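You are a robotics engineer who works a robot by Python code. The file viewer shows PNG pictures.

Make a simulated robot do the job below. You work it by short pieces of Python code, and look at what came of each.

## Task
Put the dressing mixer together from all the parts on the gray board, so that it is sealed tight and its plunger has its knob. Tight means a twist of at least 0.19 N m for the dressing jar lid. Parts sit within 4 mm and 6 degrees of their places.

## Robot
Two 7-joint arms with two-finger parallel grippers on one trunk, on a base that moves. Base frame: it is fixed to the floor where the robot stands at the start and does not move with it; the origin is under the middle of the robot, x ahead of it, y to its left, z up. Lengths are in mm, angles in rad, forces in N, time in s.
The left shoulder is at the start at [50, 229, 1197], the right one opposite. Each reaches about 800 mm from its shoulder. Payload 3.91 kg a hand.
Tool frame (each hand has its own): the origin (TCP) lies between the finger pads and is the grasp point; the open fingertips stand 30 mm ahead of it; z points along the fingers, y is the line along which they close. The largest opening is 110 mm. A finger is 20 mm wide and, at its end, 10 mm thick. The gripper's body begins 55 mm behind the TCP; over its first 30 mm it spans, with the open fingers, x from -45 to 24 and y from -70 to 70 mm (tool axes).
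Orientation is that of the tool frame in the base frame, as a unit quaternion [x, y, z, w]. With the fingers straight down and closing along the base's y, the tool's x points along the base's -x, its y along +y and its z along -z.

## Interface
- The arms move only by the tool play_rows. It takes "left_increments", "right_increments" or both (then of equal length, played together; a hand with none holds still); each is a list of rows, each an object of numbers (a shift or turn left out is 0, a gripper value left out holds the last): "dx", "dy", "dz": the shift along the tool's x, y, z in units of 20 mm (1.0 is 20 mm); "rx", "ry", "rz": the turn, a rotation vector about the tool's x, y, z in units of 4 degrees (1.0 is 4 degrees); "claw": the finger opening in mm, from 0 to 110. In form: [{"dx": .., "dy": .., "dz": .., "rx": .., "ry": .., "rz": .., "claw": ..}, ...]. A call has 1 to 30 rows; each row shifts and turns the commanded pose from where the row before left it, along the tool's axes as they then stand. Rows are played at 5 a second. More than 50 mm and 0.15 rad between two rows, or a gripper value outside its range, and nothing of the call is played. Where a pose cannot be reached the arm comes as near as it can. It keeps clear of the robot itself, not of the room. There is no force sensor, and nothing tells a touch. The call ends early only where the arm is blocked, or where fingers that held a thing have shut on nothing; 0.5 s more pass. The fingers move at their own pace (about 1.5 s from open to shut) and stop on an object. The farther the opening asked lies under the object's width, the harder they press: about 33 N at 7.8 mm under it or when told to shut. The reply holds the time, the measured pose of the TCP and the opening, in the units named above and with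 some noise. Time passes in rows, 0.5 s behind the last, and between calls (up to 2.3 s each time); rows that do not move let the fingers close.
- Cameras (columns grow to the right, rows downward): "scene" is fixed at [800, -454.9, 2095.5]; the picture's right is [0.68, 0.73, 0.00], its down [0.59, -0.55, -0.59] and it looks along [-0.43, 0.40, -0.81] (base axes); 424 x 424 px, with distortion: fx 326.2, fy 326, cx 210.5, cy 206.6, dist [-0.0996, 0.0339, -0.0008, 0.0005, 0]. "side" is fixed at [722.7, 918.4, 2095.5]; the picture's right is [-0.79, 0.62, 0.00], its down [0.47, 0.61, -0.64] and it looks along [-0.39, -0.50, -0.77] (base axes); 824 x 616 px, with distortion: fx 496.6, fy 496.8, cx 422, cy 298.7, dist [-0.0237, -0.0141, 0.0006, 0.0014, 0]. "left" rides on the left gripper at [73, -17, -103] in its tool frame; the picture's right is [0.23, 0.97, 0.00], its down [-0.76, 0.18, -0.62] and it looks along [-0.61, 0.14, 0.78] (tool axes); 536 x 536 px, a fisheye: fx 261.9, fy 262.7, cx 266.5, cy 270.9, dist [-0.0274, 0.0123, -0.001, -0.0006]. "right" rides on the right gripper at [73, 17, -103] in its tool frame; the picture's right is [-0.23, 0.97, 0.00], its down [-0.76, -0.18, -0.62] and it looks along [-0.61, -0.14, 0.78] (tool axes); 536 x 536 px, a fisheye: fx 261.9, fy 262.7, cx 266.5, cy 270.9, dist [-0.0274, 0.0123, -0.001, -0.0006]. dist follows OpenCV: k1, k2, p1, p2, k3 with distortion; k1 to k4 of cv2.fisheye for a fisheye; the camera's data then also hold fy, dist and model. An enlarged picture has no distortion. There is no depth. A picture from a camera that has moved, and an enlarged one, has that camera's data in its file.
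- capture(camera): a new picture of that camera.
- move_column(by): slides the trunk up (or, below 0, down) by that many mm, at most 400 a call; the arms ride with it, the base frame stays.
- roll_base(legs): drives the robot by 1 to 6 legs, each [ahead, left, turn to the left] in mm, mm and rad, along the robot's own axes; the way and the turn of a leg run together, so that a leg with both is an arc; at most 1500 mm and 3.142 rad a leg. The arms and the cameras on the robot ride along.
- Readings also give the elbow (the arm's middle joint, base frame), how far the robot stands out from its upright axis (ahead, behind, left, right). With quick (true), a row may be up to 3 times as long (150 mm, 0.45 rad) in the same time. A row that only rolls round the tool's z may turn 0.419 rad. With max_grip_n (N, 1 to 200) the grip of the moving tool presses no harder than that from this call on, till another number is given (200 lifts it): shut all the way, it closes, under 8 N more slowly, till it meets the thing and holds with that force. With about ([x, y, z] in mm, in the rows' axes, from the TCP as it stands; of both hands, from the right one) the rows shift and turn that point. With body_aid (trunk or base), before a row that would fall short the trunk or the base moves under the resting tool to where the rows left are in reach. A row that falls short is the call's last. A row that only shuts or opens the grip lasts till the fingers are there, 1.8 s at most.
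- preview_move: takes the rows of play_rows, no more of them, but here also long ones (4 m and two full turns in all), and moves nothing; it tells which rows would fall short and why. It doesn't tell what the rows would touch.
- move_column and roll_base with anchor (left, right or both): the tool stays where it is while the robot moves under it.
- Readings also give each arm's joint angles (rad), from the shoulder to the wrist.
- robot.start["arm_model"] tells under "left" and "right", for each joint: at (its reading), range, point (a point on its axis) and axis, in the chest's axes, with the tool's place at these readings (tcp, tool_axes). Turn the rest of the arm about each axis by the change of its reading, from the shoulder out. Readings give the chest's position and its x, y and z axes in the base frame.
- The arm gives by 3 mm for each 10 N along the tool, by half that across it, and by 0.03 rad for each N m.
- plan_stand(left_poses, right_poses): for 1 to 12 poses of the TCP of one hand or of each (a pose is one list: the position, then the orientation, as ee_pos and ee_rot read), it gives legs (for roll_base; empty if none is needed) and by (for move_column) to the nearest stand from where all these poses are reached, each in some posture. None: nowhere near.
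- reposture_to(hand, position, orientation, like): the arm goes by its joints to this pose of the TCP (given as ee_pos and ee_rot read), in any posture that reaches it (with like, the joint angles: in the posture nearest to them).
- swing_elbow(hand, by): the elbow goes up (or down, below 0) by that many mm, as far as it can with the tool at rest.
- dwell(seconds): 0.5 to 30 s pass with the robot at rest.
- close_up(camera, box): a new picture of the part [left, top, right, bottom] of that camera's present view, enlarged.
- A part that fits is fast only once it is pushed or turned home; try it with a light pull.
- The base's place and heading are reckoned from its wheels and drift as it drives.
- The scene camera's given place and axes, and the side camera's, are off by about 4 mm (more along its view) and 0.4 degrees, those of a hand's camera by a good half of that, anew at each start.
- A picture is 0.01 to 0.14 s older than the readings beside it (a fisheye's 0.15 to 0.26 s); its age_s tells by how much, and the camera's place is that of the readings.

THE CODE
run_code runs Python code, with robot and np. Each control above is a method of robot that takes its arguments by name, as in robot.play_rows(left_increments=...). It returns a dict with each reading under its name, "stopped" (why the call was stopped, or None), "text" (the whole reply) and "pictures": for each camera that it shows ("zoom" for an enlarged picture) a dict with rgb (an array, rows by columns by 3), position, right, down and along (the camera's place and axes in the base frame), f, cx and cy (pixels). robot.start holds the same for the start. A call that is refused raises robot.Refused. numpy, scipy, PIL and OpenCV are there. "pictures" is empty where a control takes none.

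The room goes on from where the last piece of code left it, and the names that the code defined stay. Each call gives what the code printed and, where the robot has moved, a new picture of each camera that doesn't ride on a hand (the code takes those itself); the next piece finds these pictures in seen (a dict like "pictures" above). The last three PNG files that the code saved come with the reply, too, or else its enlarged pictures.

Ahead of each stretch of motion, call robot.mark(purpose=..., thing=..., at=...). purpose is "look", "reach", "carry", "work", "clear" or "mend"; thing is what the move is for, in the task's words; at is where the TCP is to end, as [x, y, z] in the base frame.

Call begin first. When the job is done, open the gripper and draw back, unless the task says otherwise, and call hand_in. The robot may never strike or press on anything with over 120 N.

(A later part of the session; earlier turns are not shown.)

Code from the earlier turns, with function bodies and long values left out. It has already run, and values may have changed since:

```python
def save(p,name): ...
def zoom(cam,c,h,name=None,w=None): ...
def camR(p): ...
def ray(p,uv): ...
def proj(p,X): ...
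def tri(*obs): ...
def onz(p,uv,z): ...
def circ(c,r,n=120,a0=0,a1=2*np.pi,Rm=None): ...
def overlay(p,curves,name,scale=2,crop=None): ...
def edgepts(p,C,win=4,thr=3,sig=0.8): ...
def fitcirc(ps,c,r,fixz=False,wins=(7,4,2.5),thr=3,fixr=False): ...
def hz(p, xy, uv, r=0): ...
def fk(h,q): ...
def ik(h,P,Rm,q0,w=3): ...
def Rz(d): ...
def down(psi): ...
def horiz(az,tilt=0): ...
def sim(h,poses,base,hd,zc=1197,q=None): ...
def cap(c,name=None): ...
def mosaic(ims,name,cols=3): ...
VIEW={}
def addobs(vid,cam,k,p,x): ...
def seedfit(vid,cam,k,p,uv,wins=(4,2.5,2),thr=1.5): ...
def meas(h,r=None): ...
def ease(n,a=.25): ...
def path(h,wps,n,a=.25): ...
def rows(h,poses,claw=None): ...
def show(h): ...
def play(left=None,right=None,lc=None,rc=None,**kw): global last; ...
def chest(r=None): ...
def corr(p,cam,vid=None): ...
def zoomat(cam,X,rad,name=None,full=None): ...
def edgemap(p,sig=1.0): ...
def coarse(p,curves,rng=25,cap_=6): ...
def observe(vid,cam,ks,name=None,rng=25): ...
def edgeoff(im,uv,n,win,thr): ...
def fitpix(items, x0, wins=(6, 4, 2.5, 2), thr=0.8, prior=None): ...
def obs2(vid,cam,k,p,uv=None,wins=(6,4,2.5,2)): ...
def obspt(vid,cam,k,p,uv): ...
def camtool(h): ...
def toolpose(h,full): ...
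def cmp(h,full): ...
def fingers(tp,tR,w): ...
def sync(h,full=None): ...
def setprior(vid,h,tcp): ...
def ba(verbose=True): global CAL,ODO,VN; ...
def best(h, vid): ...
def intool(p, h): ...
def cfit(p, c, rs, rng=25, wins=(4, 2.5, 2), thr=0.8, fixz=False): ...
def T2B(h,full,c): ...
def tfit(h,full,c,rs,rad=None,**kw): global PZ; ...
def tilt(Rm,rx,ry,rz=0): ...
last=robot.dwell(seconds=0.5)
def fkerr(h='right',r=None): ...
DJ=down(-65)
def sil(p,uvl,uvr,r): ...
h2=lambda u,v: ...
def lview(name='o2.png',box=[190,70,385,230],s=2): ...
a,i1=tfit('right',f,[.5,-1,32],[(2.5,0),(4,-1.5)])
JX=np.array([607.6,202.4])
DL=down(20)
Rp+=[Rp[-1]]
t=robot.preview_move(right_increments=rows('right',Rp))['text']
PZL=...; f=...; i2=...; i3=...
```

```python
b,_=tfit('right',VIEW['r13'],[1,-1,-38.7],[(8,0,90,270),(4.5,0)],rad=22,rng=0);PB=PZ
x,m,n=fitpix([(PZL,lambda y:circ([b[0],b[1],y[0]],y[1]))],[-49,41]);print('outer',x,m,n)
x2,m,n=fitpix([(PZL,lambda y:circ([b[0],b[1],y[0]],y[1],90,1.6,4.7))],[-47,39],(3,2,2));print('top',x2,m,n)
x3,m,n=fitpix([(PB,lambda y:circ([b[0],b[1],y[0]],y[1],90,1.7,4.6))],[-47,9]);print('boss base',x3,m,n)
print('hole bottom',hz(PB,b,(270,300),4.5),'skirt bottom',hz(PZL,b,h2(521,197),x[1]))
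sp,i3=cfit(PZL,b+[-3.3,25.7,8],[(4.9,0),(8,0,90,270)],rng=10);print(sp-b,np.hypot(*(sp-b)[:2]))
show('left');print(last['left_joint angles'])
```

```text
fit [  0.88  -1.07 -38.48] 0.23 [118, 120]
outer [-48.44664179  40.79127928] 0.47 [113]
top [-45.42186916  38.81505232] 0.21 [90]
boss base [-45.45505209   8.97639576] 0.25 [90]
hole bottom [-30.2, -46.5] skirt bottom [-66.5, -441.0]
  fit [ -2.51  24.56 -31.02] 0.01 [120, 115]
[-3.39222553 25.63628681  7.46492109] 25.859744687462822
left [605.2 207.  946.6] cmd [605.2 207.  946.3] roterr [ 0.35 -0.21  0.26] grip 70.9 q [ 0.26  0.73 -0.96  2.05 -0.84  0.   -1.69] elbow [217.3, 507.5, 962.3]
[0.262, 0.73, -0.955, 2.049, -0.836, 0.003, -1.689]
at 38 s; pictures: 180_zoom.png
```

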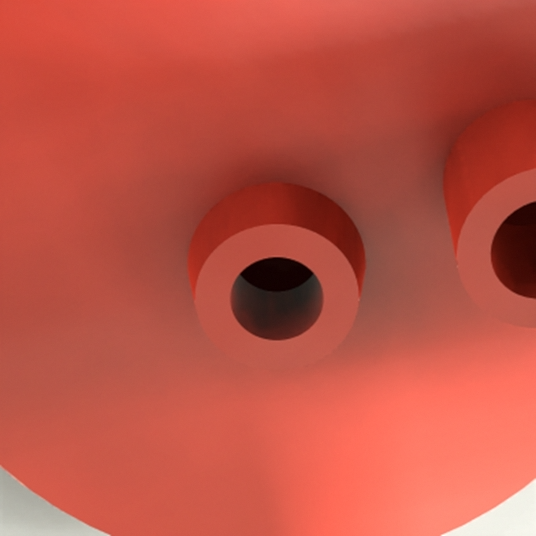

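```python
G=np.array([711.6,-32.6,904.5])
Rp=path('right',[(G,DL)],4)
play(right=Rp+[Rp[-1]]*5,rc={0:96,5:60},max_grip_n=20);print(fkerr())
f=cap('right')
b,i1=tfit('right',f,[0,0,-7],[(8,0,90,270),(4.5,0)],rad=18)
c,i2=tfit('right',f,b-[0,0,10],[(40.8,0),(38.8,3,90,270)],rad=50,rng=8);mosaic([i1,i2],'o1.png')
LR=lview('o2.png',[270,0,390,120],1)
```

```text
right [712.  -33.5 903.8] cmd [711.6 -32.6 904.5] roterr [ 0.21 -0.54 -0.08] grip 81.0 q [ 1.61  0.95 -1.96  1.92 -1.68  1.23 -2.18] elbow [615.7, -300.8, 1197.3]
t 40.3 stopped None chest [236.1, 68.2, 1194.7]
[ 0.7 -0.3  1.8]
  fit [-0.41 -0.27 -5.06] 0.24 [120, 120]
  fit [ -0.61  -0.26 -14.65] 0.24 [106, 117]
at 40 s; pictures: scene, side, o1.png, o2.png
```

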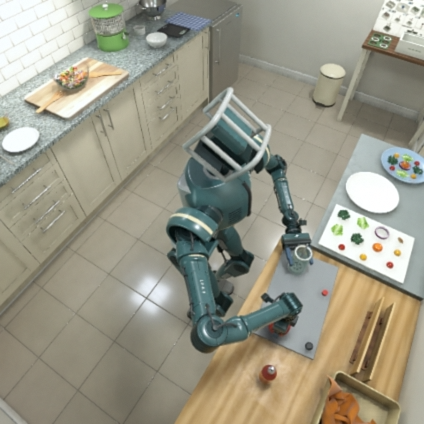

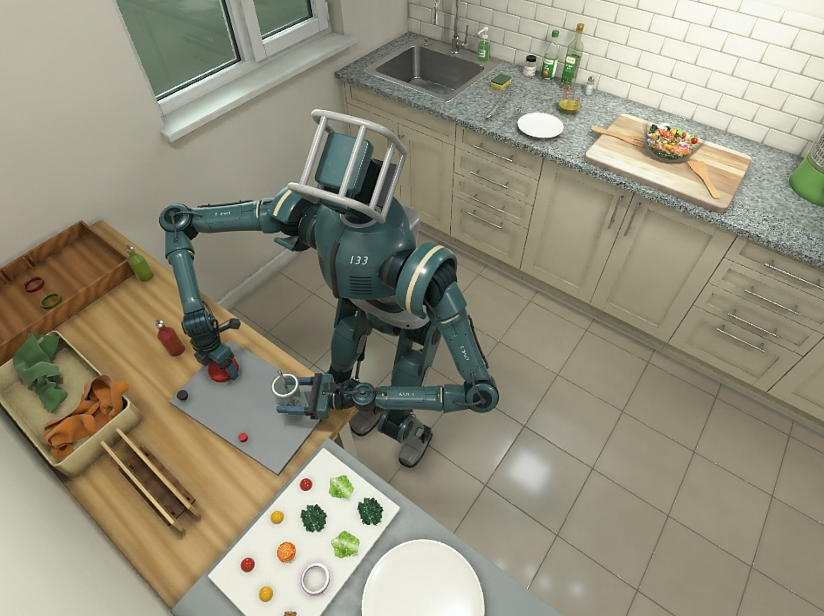

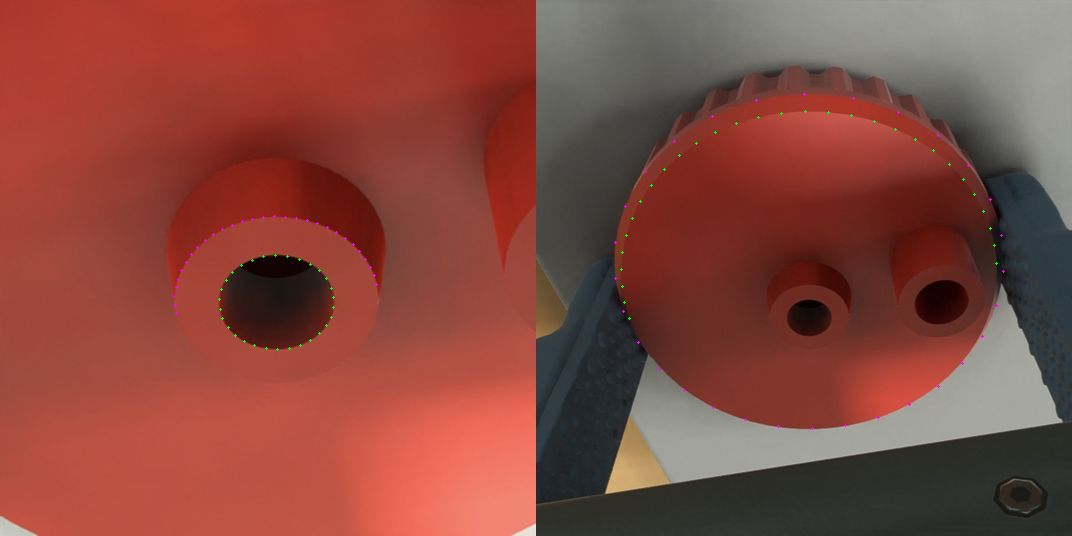

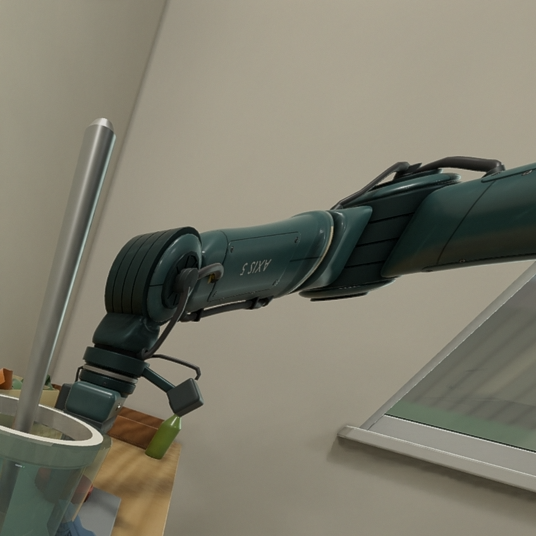

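```python
PS0=82
Rp=path('right',[([710,-28,950],down(22)),([672,60,1085],down(50)),([630,155,1116],down(72)),([609.2,202.7,1104],down(PS0))],16)
Rp+=[Rp[-1]]*2
t=robot.preview_move(right_increments=rows('right',Rp))['text'];print(t)
print(np.array([[np.linalg.norm(p[:2]-JX),p[2]-32.8] for p,_ in Rp]).round().T)
if 'every row' in t:
    robot.mark(purpose='carry',thing='dressing jar lid',at=[609.2,202.7,1020])
    play(right=Rp);print(fkerr())
    f=cap('right','r14');cmp('right',f)
    b,i1=tfit('right',f,[-.4,-.3,-5],[(8,0,90,270),(4.5,0)],rad=18)
    c,i2=tfit('right',f,b-[0,0,10],[(40.8,0),(38.8,3,90,270)],rad=50,rng=8)
    j,i3=tfit('right',f,[0,0,-104.5],[(35.9,0,120,215),(31.95,-.6,125,210),(27.9,-.6,140,195)],rad=50,rng=12);mosaic([i1,i2,i3],'o1.png')
    LR=lview('o2.png',[240,0,400,130],2)
```

```text
every row is in reach
[[ 257.  256.  253.  247.  233.  213.  189.  166.  142.  116.   88.   59.   34.   16.    4.    2.    2.    2.]
 [ 876.  889.  909.  936.  968.  999. 1026. 1047. 1059. 1070. 1079. 1083. 1081. 1076. 1073. 1071. 1071. 1071.]]
right [ 610.   203.2 1103.1] cmd [ 609.2  202.7 1104. ] roterr [ 0.08 -0.09 -0.35] grip 81.0 q [ 1.89  0.24 -1.62  1.7  -1.26  1.56 -2.8 ] elbow [647.6, -92.2, 1287.9]
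t 44.0 stopped None chest [235.5, 67.5, 1197.8]
[2.1 0.9 0.6]
right camTCP [ 610.6  205.8 1102.5] -cmd [ 1.4  3.1 -1.5] -read [ 0.6  2.6 -0.6] rot-cmd [ 0.05 -0.18 -0.36] rot-read [-0.03 -0.09 -0.01]
  fit [-0.43 -0.25 -4.99] 0.23 [120, 120]
  fit [ -0.57  -0.27 -14.69] 0.23 [111, 119]
  fit [  -2.57    0.95 -101.11] 0.25 [115, 109, 120]
at 44 s; pictures: scene, side, r14.png, o1.png, o2.png
```

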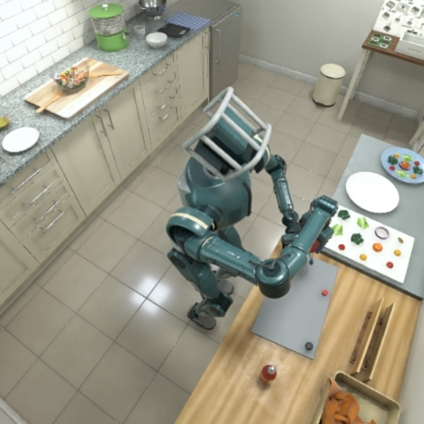

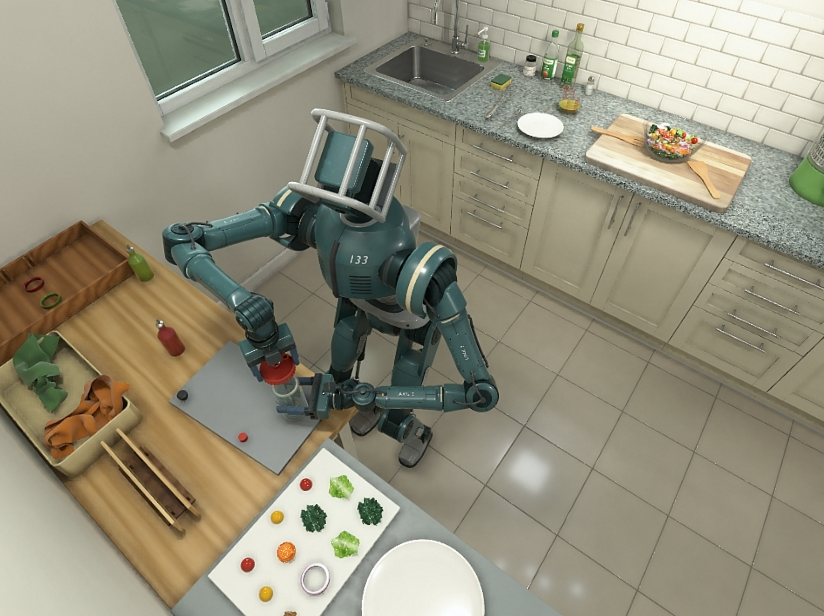

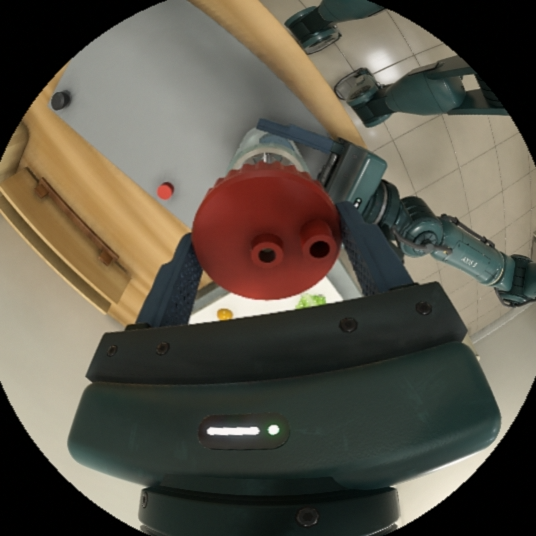

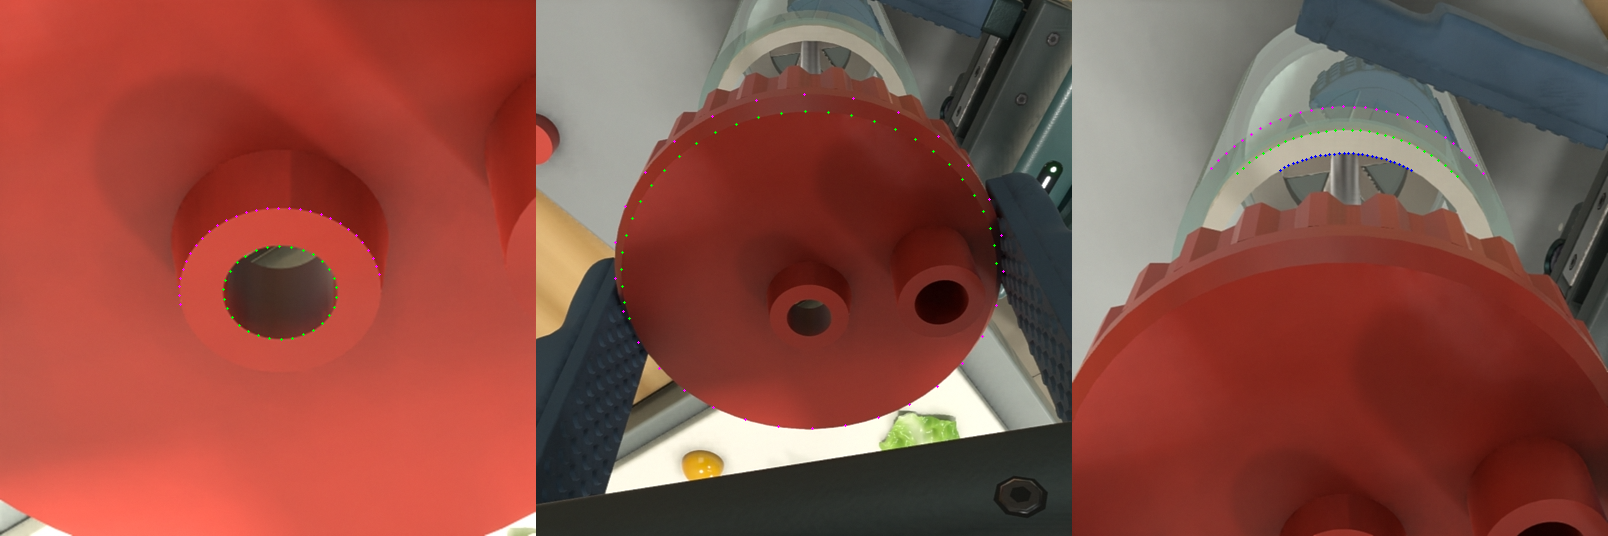

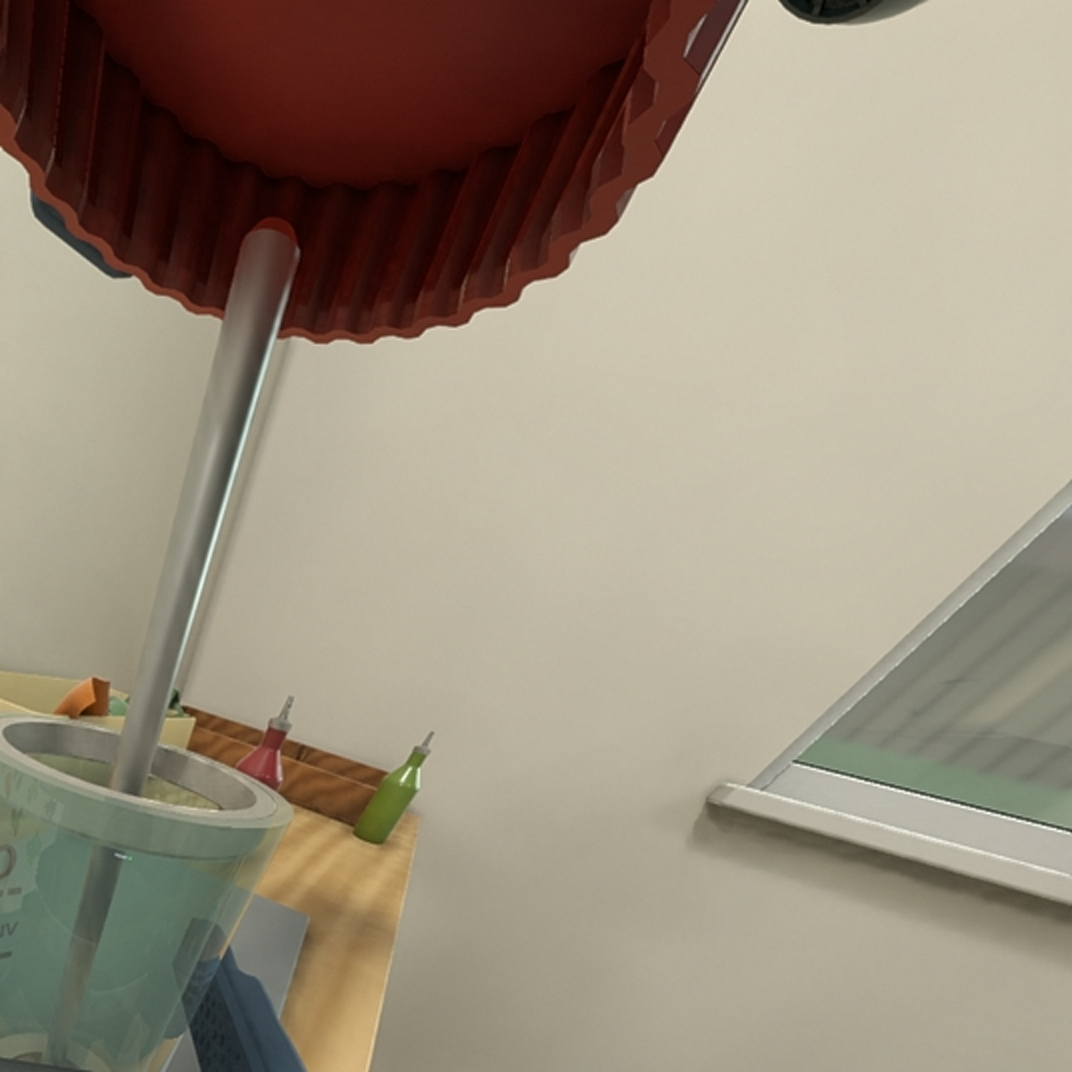

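```python
ps=corr(zoomat('side',[609,209,1035],75),'side')
js,i1=cfit(ps,[609.5,202.5,999],[(31.95,0,-10,170),(27.9,0,-10,170)],rng=12)
ls,i2=cfit(ps,[611,204.5,1088.5],[(40.8,0,-10,150),(38.8,3,20,140)],rng=12)
j2,_=cfit(ps,[*js[:2],js[2]],[(31.95,0,-10,170),(27.9,0,-10,170)],rng=0)
print(onz(ps,proj(ps,js)[0],999.0),onz(ps,proj(ps,ls)[0],1088.2))
mosaic([i1,i2],'o1.png')
LR=lview('o2.png',[200,0,470,60],2)
```

```text
fit [ 610.56  203.23 1000.27] 0.25 [117, 120]
  fit [ 611.31  204.4  1087.2 ] 0.03 [107, 119]
  fit [ 610.59  203.38 1000.51] 0.24 [117, 120]
[610.39306661 202.44664448 999.        ] [ 611.40424614  205.13791996 1088.2       ]
at 44 s; pictures: o1.png, o2.png
```

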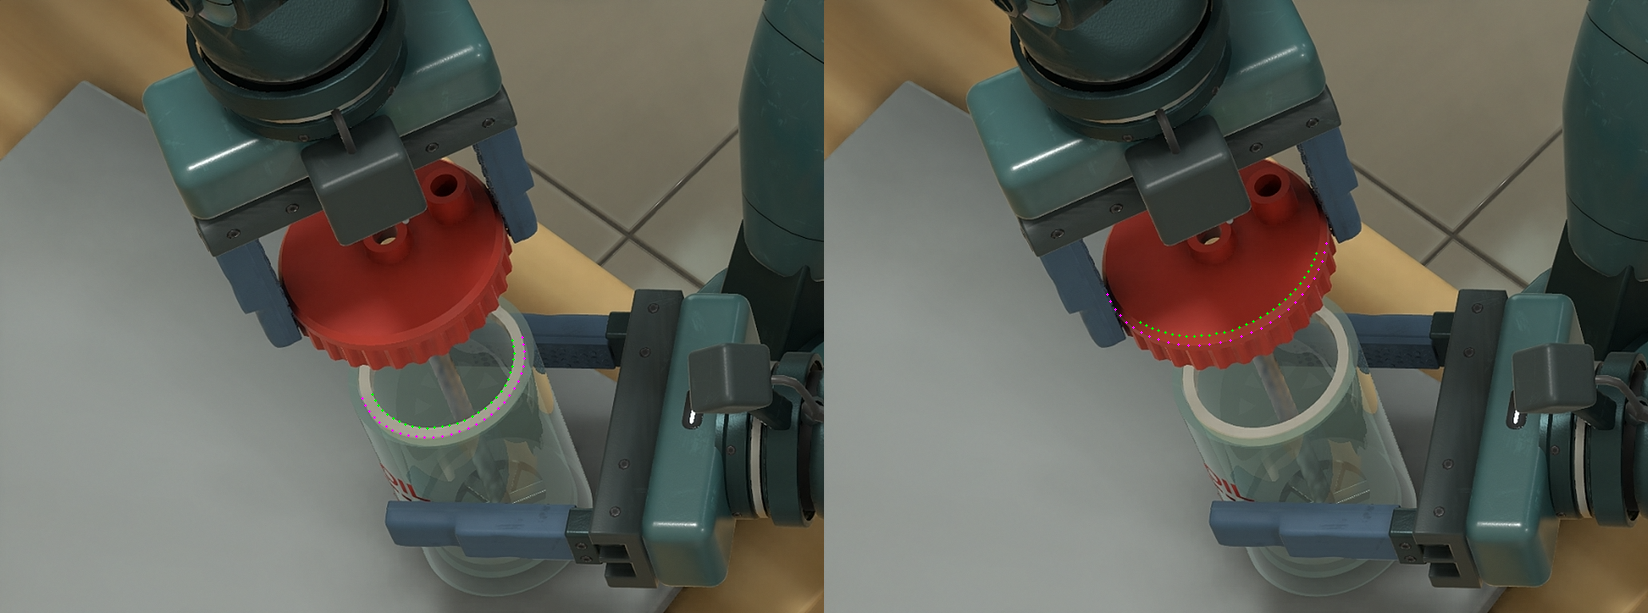

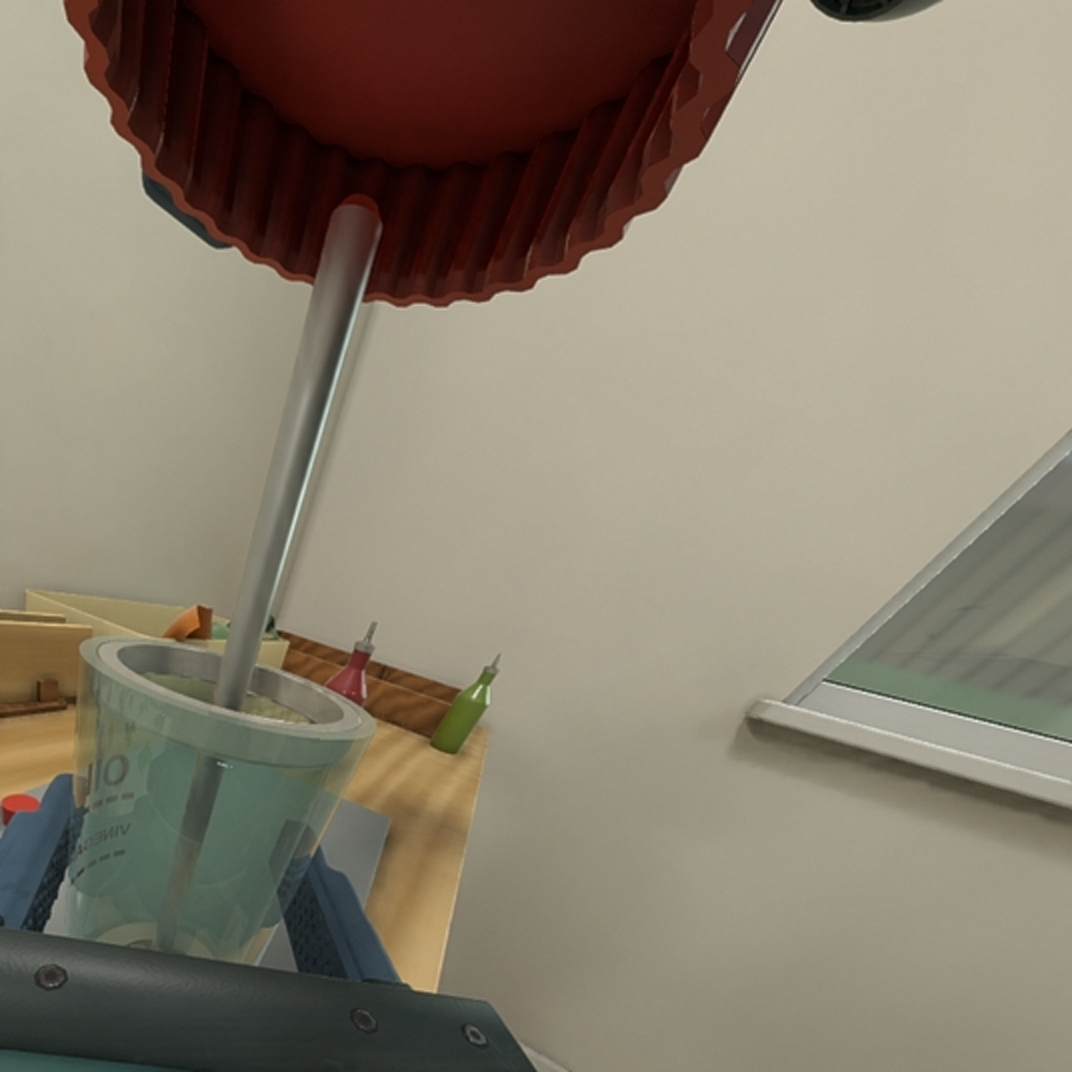

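```python
JX=np.array([607.6,200.8]);D=down(PS0)
play(right=[(np.array([*JX,z]),D) for z in(1100,1092,1085,1080,1076,1072,1068,1066,1066)]);print(fkerr())
f=cap('right');p=zoomat('right',T2B('right',f,[0,0,-15]),50,'o1',f)
j,i3=tfit('right',f,[0,0,-66],[(35.9,0,135,200)],rad=50,rng=12,fixz=True);mosaic([i3],'o2.png')
```

```text
right [ 607.8  199.2 1066. ] cmd [ 607.6  200.8 1066. ] roterr [ 0.08 -0.09 -0.35] grip 81.0 q [ 1.83  0.26 -1.66  1.75 -1.33  1.5  -2.78] elbow [653.6, -97.9, 1275.3]
t 46.0 stopped None chest [235.5, 67.4, 1197.8]
[ 1.9 -1.7  1.3]
  fit [  1.11  -0.47 -66.  ] 0.0 [99]
at 46 s; pictures: scene, side, o1.png, o2.png
```

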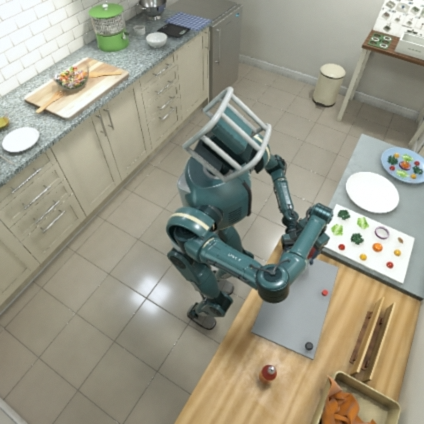

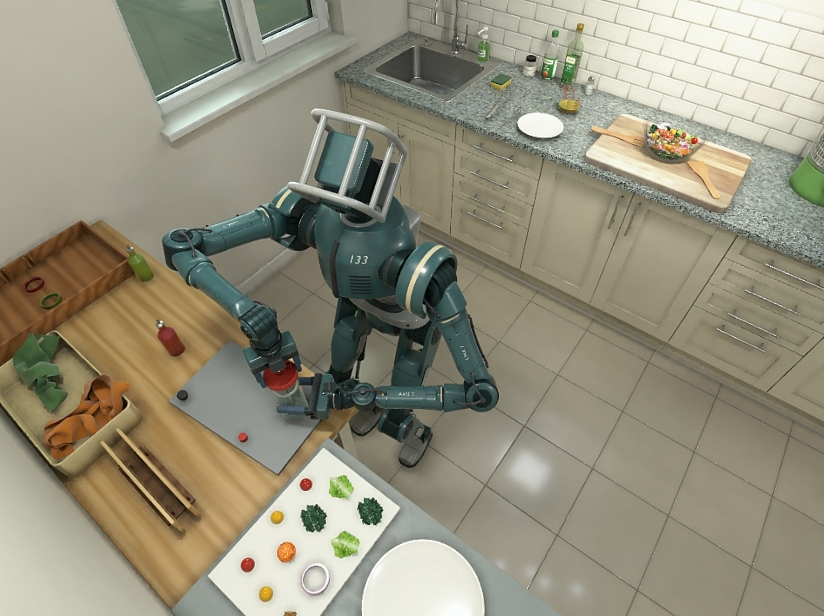

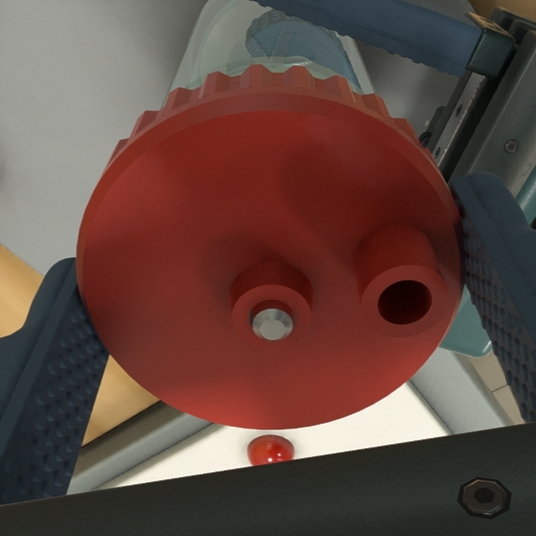

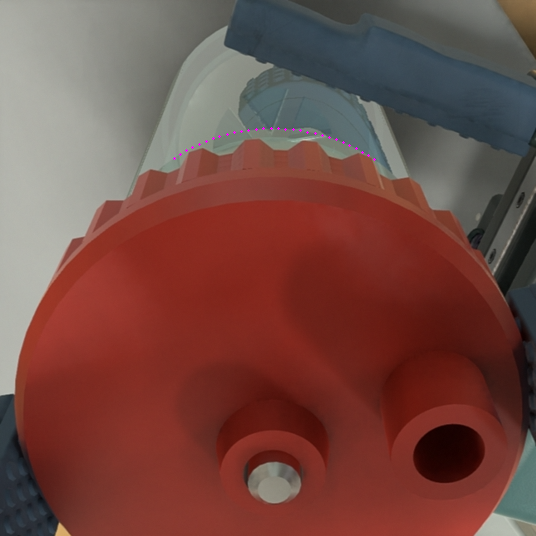

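```python
JX=np.array([607.9,202.0])
play(right=[(np.array([*JX,z]),D) for z in(1058,1047,1038,1033,1029,1025,1021,1018,1016.5,1016.5,1016.5)]);print(fkerr())
f=cap('right');b,i1=tfit('right',f,[-.4,-.3,-5],[(8,0,90,270)],rad=18,rng=8)
c,i2=tfit('right',f,[-.5,-.3,-14.7],[(40.8,0),(38.8,3,90,270)],rad=50,rng=8);mosaic([i1,i2],'o1.png')
PL_=lview();cmp('right',f);
```

```text
right [ 609.4  202.7 1025.7] cmd [ 607.9  202.  1016.5] roterr [ 0.44 -0.68 -0.6 ] grip 81.0 q [ 1.77  0.25 -1.73  1.76 -1.41  1.43 -2.76] elbow [659.9, -90.4, 1255.4]
t 48.2 stopped None chest [234.7, 67.7, 1196.3]
[ 3.4 -0.3  9.1]
  fit [-0.49 -0.47 -4.62] 0.13 [120]
  fit [ -0.61  -0.41 -14.39] 0.25 [108, 119]
right camTCP [ 608.9  203.3 1024.8] -cmd [1.  1.3 8.3] -read [-0.5  0.6 -0.9] rot-cmd [ 0.39 -0.72 -0.57] rot-read [-0.05 -0.04  0.03]
at 48 s; pictures: scene, side, o1.png, o2.png
```

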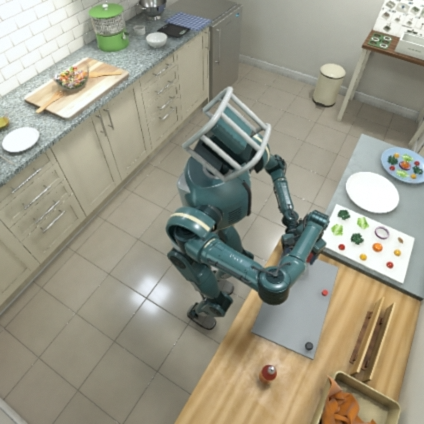

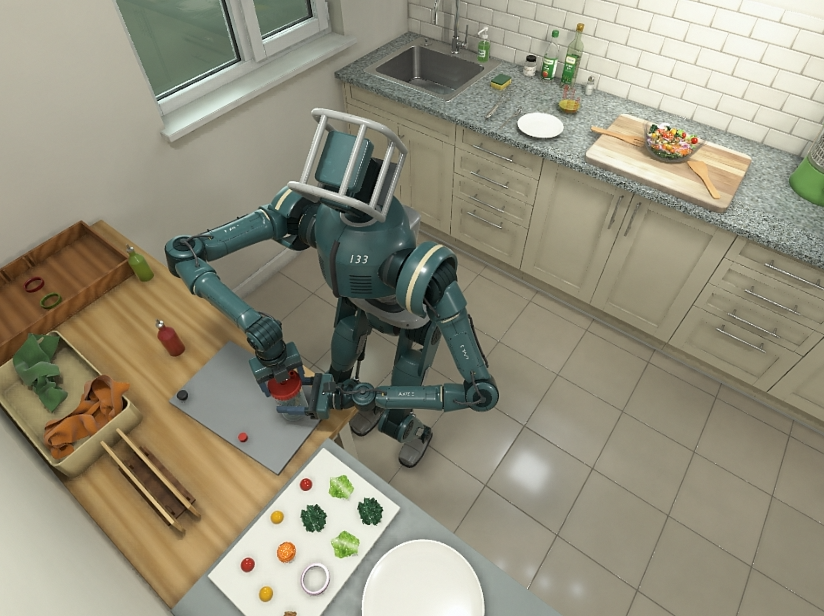

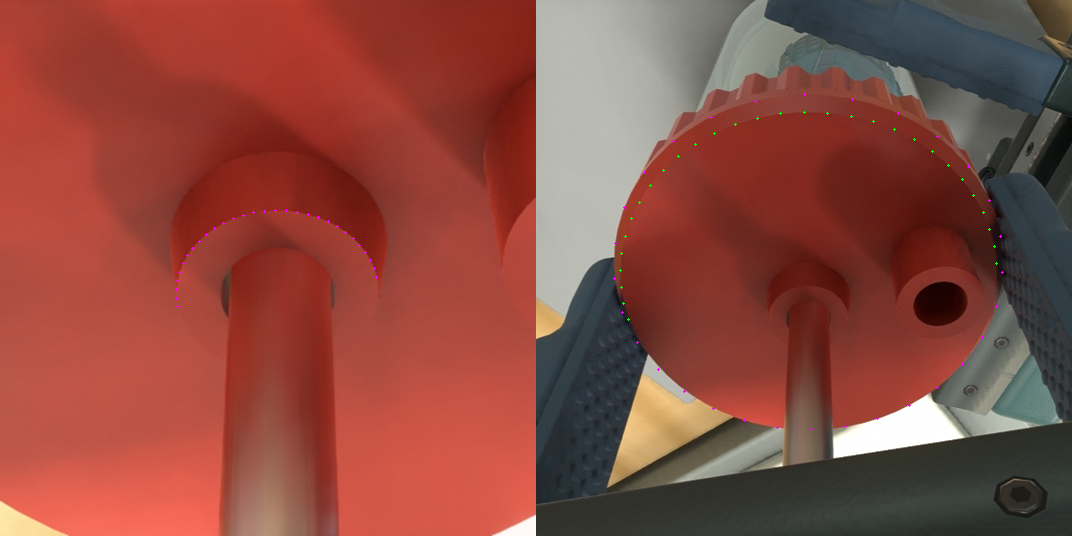

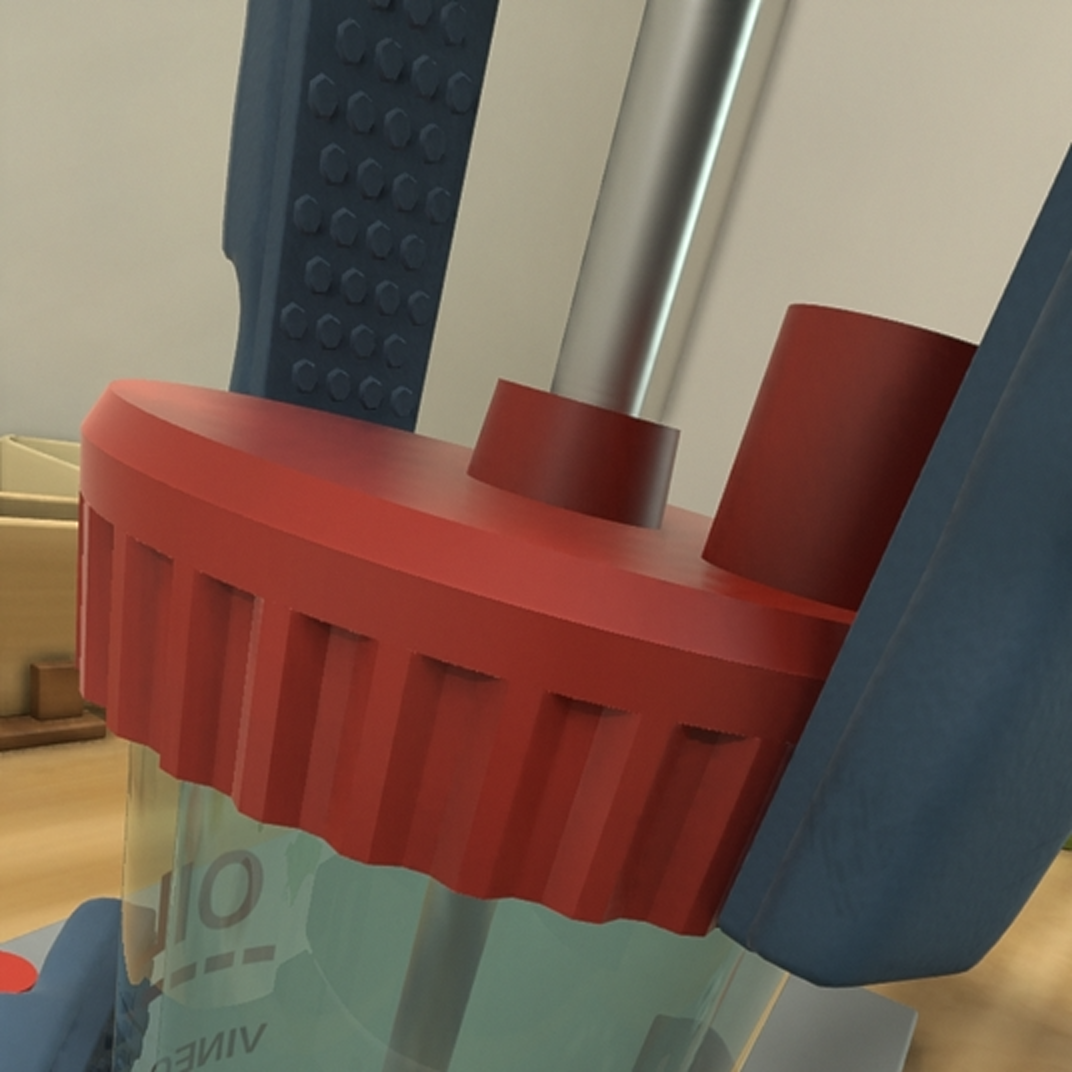

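```python
def lidstate(name='o2.png'):
    f=cap('right')
    c,i2=tfit('right',f,[-.5,-.3,-14.5],[(40.8,0),(38.8,3,90,270)],rad=50,rng=8)
    sp,i3=cfit(PZ,c+[-3.4,25.6,17.2],[(4.9,0)],rng=25)
    az=np.degrees(np.arctan2(*(onz(PZ,proj(PZ,sp)[0],c[2]+17.2)-c)[1::-1]))
    print('spout az in hand %.2f'%az,'fk',fkerr(),'q7',last['right_joint angles'][6]);cmp('right',f);show('left')
    return lview(name,[180,70,390,290],1.5)
A0=lidstate('o1.png')
JX=np.array([608.2,202.2])
Rp=[(np.array([*JX,1022.3]),down(PS0-3))]+[(np.array([*JX,1022.3-k*8/360*5]),down(PS0-3-8*k)) for k in range(1,25)]
Rp+=[(Rp[-1][0],down(PS0-200))]*2
t=robot.preview_move(right_increments=rows('right',Rp))['text'];print(t)
if 'every row' in t:
    robot.mark(purpose='work',thing='dressing jar lid',at=[*JX,1018])
    play(right=Rp);A1=lidstate()
```

```text
fit [ -0.6   -0.4  -14.38] 0.25 [105, 118]
  fit [-3.61 25.14  3.07] 0.01 [120]
spout az in hand 96.31 fk [ 3.4 -0.3  9.1] q7 -2.756
right camTCP [ 608.9  203.3 1024.8] -cmd [1.  1.3 8.3] -read [-0.5  0.6 -0.9] rot-cmd [ 0.39 -0.72 -0.57] rot-read [-0.05 -0.04  0.03]
left [605.1 206.8 946.5] cmd [605.2 207.  946.3] roterr [ 0.23 -0.08  0.23] grip 70.8 q [ 0.25  0.72 -0.94  2.04 -0.84  0.02 -1.69] elbow [216.6, 507.5, 964.3]
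every row is in reach
right [ 608.6  201.9 1023.1] cmd [ 608.2  202.2 1019.6] roterr [ 0.24 -0.39 -0.25] grip 80.5 q [ 1.98  0.19 -1.97  1.76 -1.21  1.21  0.67] elbow [635.5, -80.6, 1314.8]
t 53.9 stopped None chest [234.9, 67.7, 1196.9]
  fit [ -0.45  -0.22 -13.79] 0.23 [91, 120]
  fit [-4.29 25.39  3.95] 0.0 [120]
spout az in hand 97.67 fk [ 2.3 -0.9  3.5] q7 0.668
right camTCP [ 609.4  202.9 1022.1] -cmd [1.2 0.7 2.5] -read [ 0.8  1.  -1. ] rot-cmd [ 0.04 -0.25 -0.21] rot-read [-0.19  0.14  0.04]
left [604.9 206.9 946.5] cmd [605.2 207.  946.3] roterr [ 0.23 -0.08  0.23] grip 70.8 q [ 0.26  0.73 -0.95  2.04 -0.84  0.01 -1.69] elbow [218.2, 510.4, 965.6]
at 54 s; pictures: scene, side, o1.png, o2.png
```

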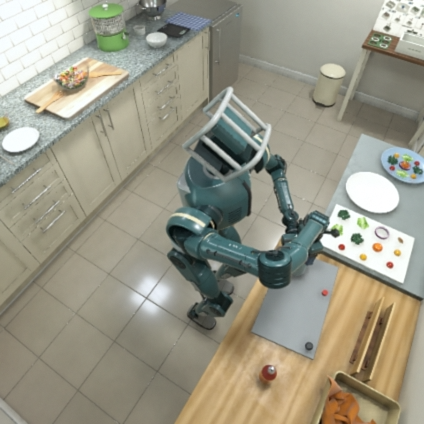

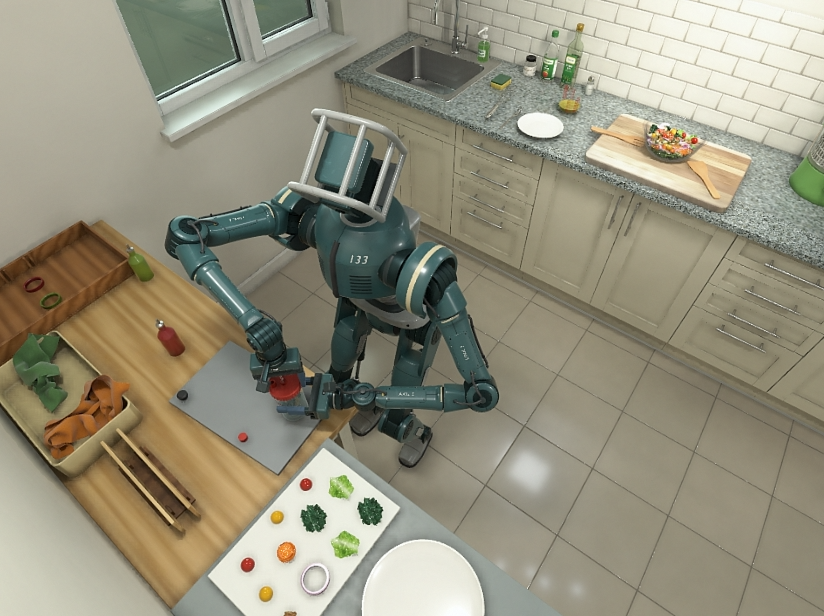

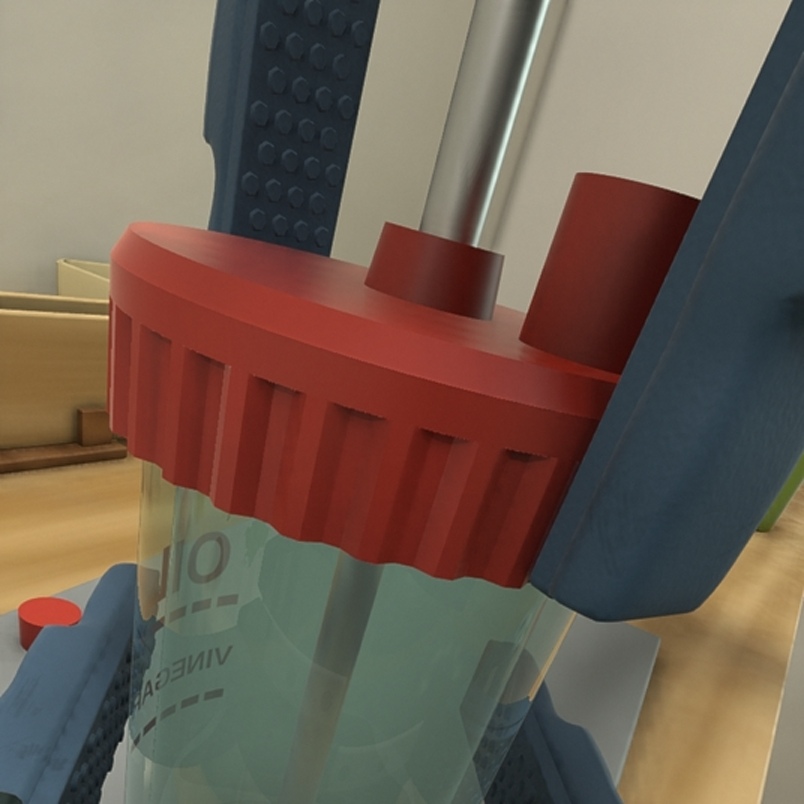

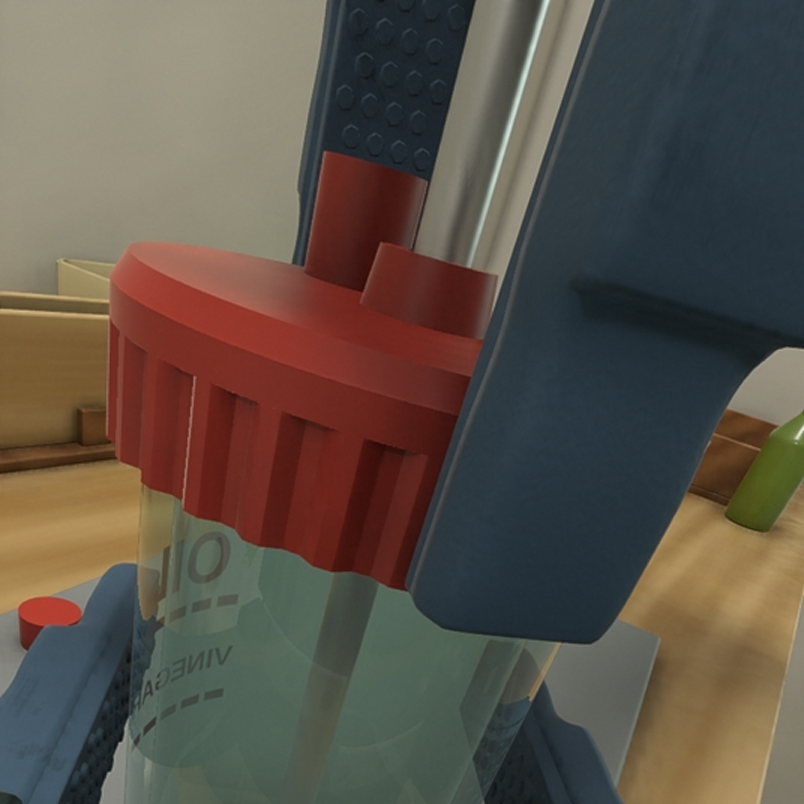

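```python
def screw(psi_from,deg,z0,step=8,hold=2,**kw):
    n=int(np.ceil(deg/step));Rp=[(np.array([*JX,z0-deg*k/n/360*4]),down(psi_from-deg*k/n)) for k in range(1,n+1)];Rp+=[Rp[-1]]*hold
    t=robot.preview_move(right_increments=rows('right',Rp))['text'];print(t)
    if 'every row' in t: play(right=Rp,**kw)
screw(PS0-200,85,1020.6,max_grip_n=12);A2=lidstate()
```

```text
every row is in reach
right [ 608.   201.3 1022.8] cmd [ 608.2  202.2 1019.7] roterr [ 0.31 -0.18 -0.32] grip 80.5 q [ 2.12  0.12 -2.13  1.76 -1.05  1.05  2.08] elbow [617.6, -66.5, 1349.4]
t 56.5 stopped None chest [235.0, 68.0, 1196.4]
  fit [ -0.53  -0.29 -13.5 ] 0.22 [100, 119]
  fit [-4.31 25.24  4.08] 0.0 [120]
spout az in hand 97.84 fk [ 2.  -1.4  2.9] q7 2.077
right camTCP [ 609.1  203.6 1020.5] -cmd [0.9 1.4 0.9] -read [ 1.1  2.3 -2.3] rot-cmd [ 0.29 -0.18 -0.24] rot-read [-0.02  0.    0.08]
left [604.9 206.7 946.6] cmd [605.2 207.  946.3] roterr [ 0.46 -0.17  0.16] grip 70.8 q [ 0.26  0.73 -0.96  2.05 -0.84  0.01 -1.69] elbow [219.8, 510.6, 968.0]
at 57 s; pictures: scene, side, o2.png
```

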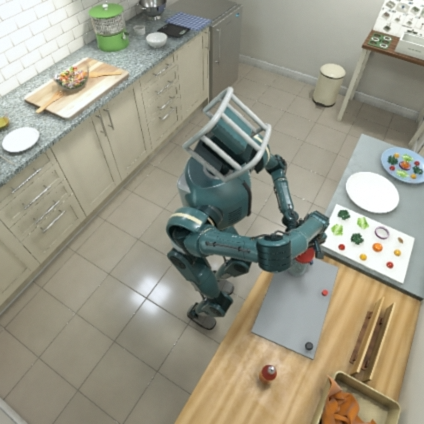

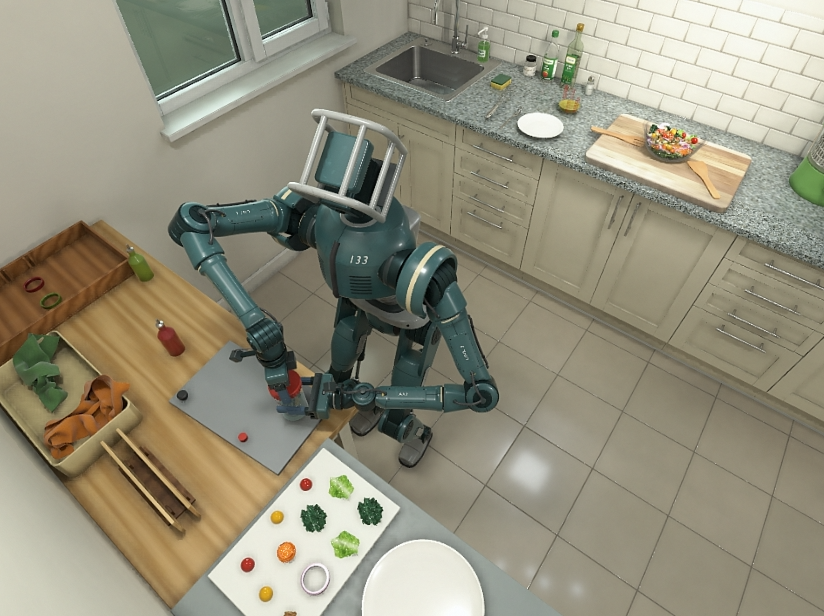

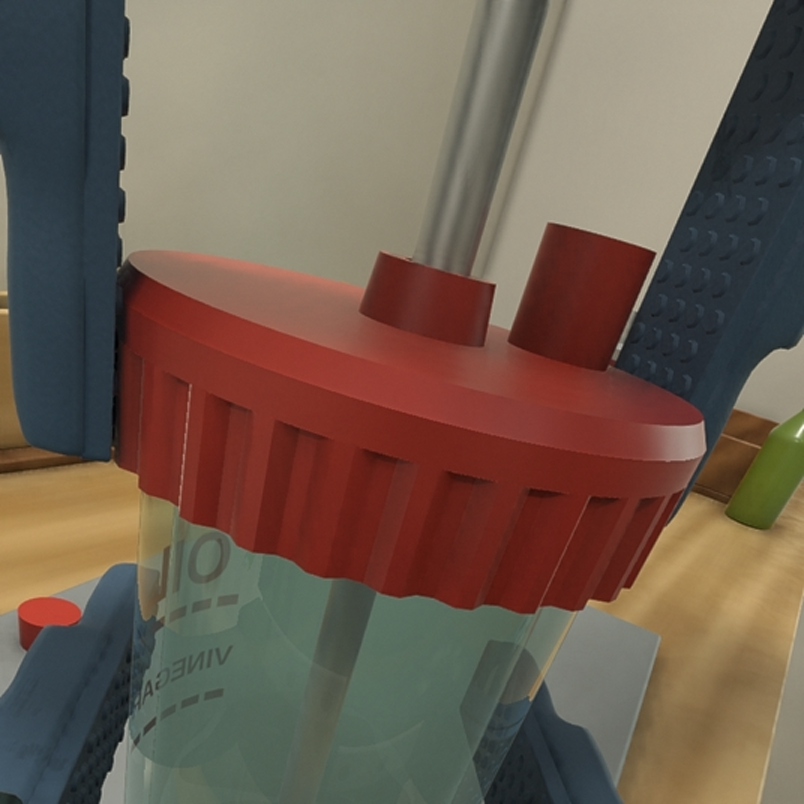

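```python
screw(PS0-285,48,1019.7);A3=lidstate()
```

```text
every row is in reach
right [ 609.1  201.5 1021.9] cmd [ 608.2  202.2 1019.2] roterr [-0.04 -0.25 -0.04] grip 80.5 q [ 2.23  0.03 -2.26  1.76 -0.89  0.94  2.82] elbow [591.9, -50.4, 1376.0]
t 58.2 stopped None chest [235.1, 67.9, 1197.0]
  fit [ -0.54  -0.28 -13.35] 0.23 [108, 120]
  fit [-4.39 25.22  4.24] 0.0 [120]
spout az in hand 97.99 fk [ 1.9 -0.6  2.6] q7 2.819
right camTCP [ 609.1  201.4 1020.6] -cmd [ 0.9 -0.8  1.5] -read [-0.  -0.1 -1.3] rot-cmd [ 0.12 -0.22 -0.11] rot-read [ 0.16  0.04 -0.08]
left [604.9 206.8 946.5] cmd [605.2 207.  946.3] roterr [ 0.23 -0.08  0.23] grip 70.8 q [ 0.26  0.73 -0.95  2.04 -0.84  0.01 -1.69] elbow [219.9, 511.0, 963.8]
at 58 s; pictures: scene, side, o2.png
```

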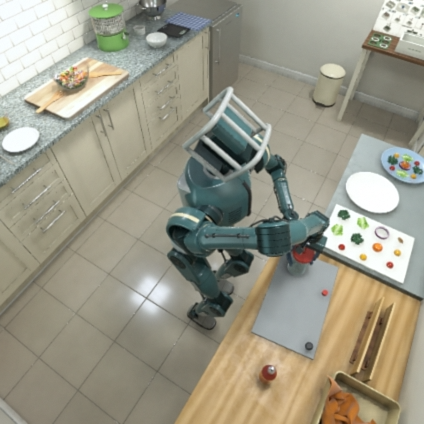

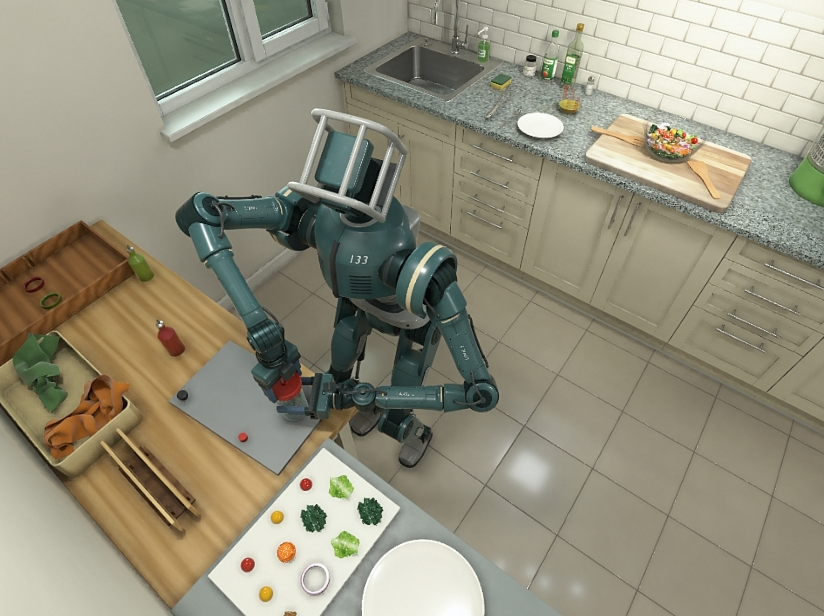

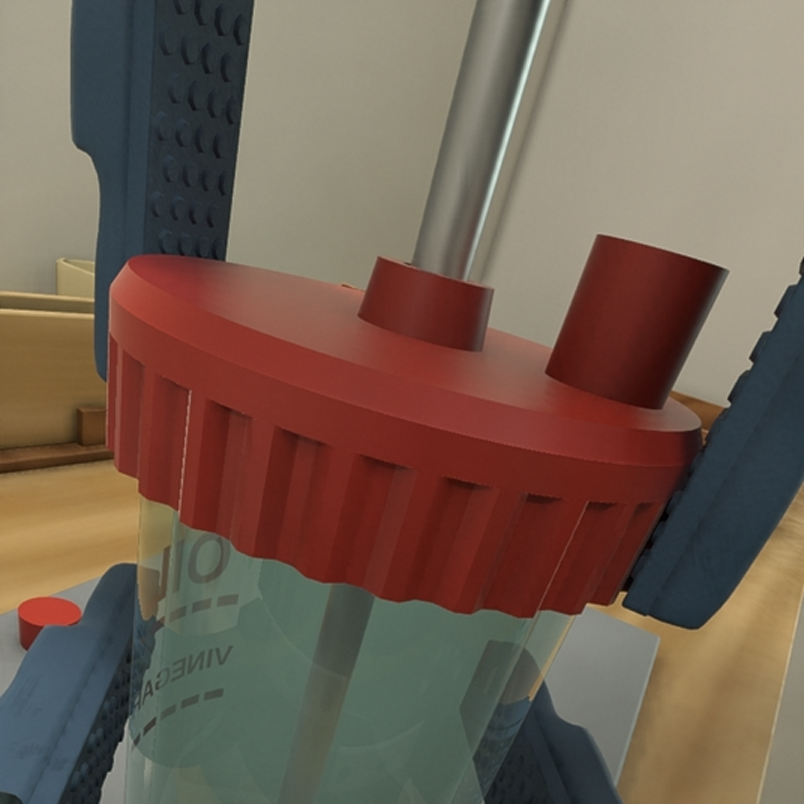

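```python
PS=PS0-333
robot.mark(purpose='reach',thing='dressing jar lid',at=[*JX,1021])
P=np.array([*JX,1020.6])
Rp=[(P,down(PS))]*2+[(P,down(PS+a)) for a in np.cumsum([10,20]+[23.3]*9+[20,10.3])]
t=robot.preview_move(right_increments=rows('right',Rp,98))['text'];print(t)
if 'every row' in t:
    play(right=Rp+[Rp[-1]]*4,rc={0:98,len(Rp):60},max_grip_n=12);PS+=270;print(PS)
    A4=lidstate()
```

```text
every row is in reach
right [ 609.4  201.3 1020.2] cmd [ 608.2  202.2 1020.6] roterr [ 0.34  0.06 -0.24] grip 80.5 q [ 1.81  0.24 -1.79  1.76 -1.37  1.37 -1.68] elbow [654.9, -90.4, 1265.0]
t 63.7 stopped None chest [235.1, 68.0, 1197.1]
19
  fit [ -0.25  -0.18 -13.31] 0.24 [106, 118]
  fit [ 8.   29.91 -3.86] 0.64 [77]
spout az in hand 85.53 fk [ 2.8 -1.   1. ] q7 -1.679
right camTCP [ 610.5  202.2 1020. ] -cmd [ 2.3  0.  -0.6] -read [ 1.1  0.9 -0.2] rot-cmd [ 0.38  0.05 -0.24] rot-read [ 0.04 -0.01  0.01]
left [605.2 206.9 946.6] cmd [605.2 207.  946.3] roterr [ 0.23 -0.08  0.23] grip 70.8 q [ 0.26  0.73 -0.95  2.05 -0.84  0.01 -1.69] elbow [217.4, 508.4, 964.3]
at 64 s; pictures: scene, side, o2.png
```

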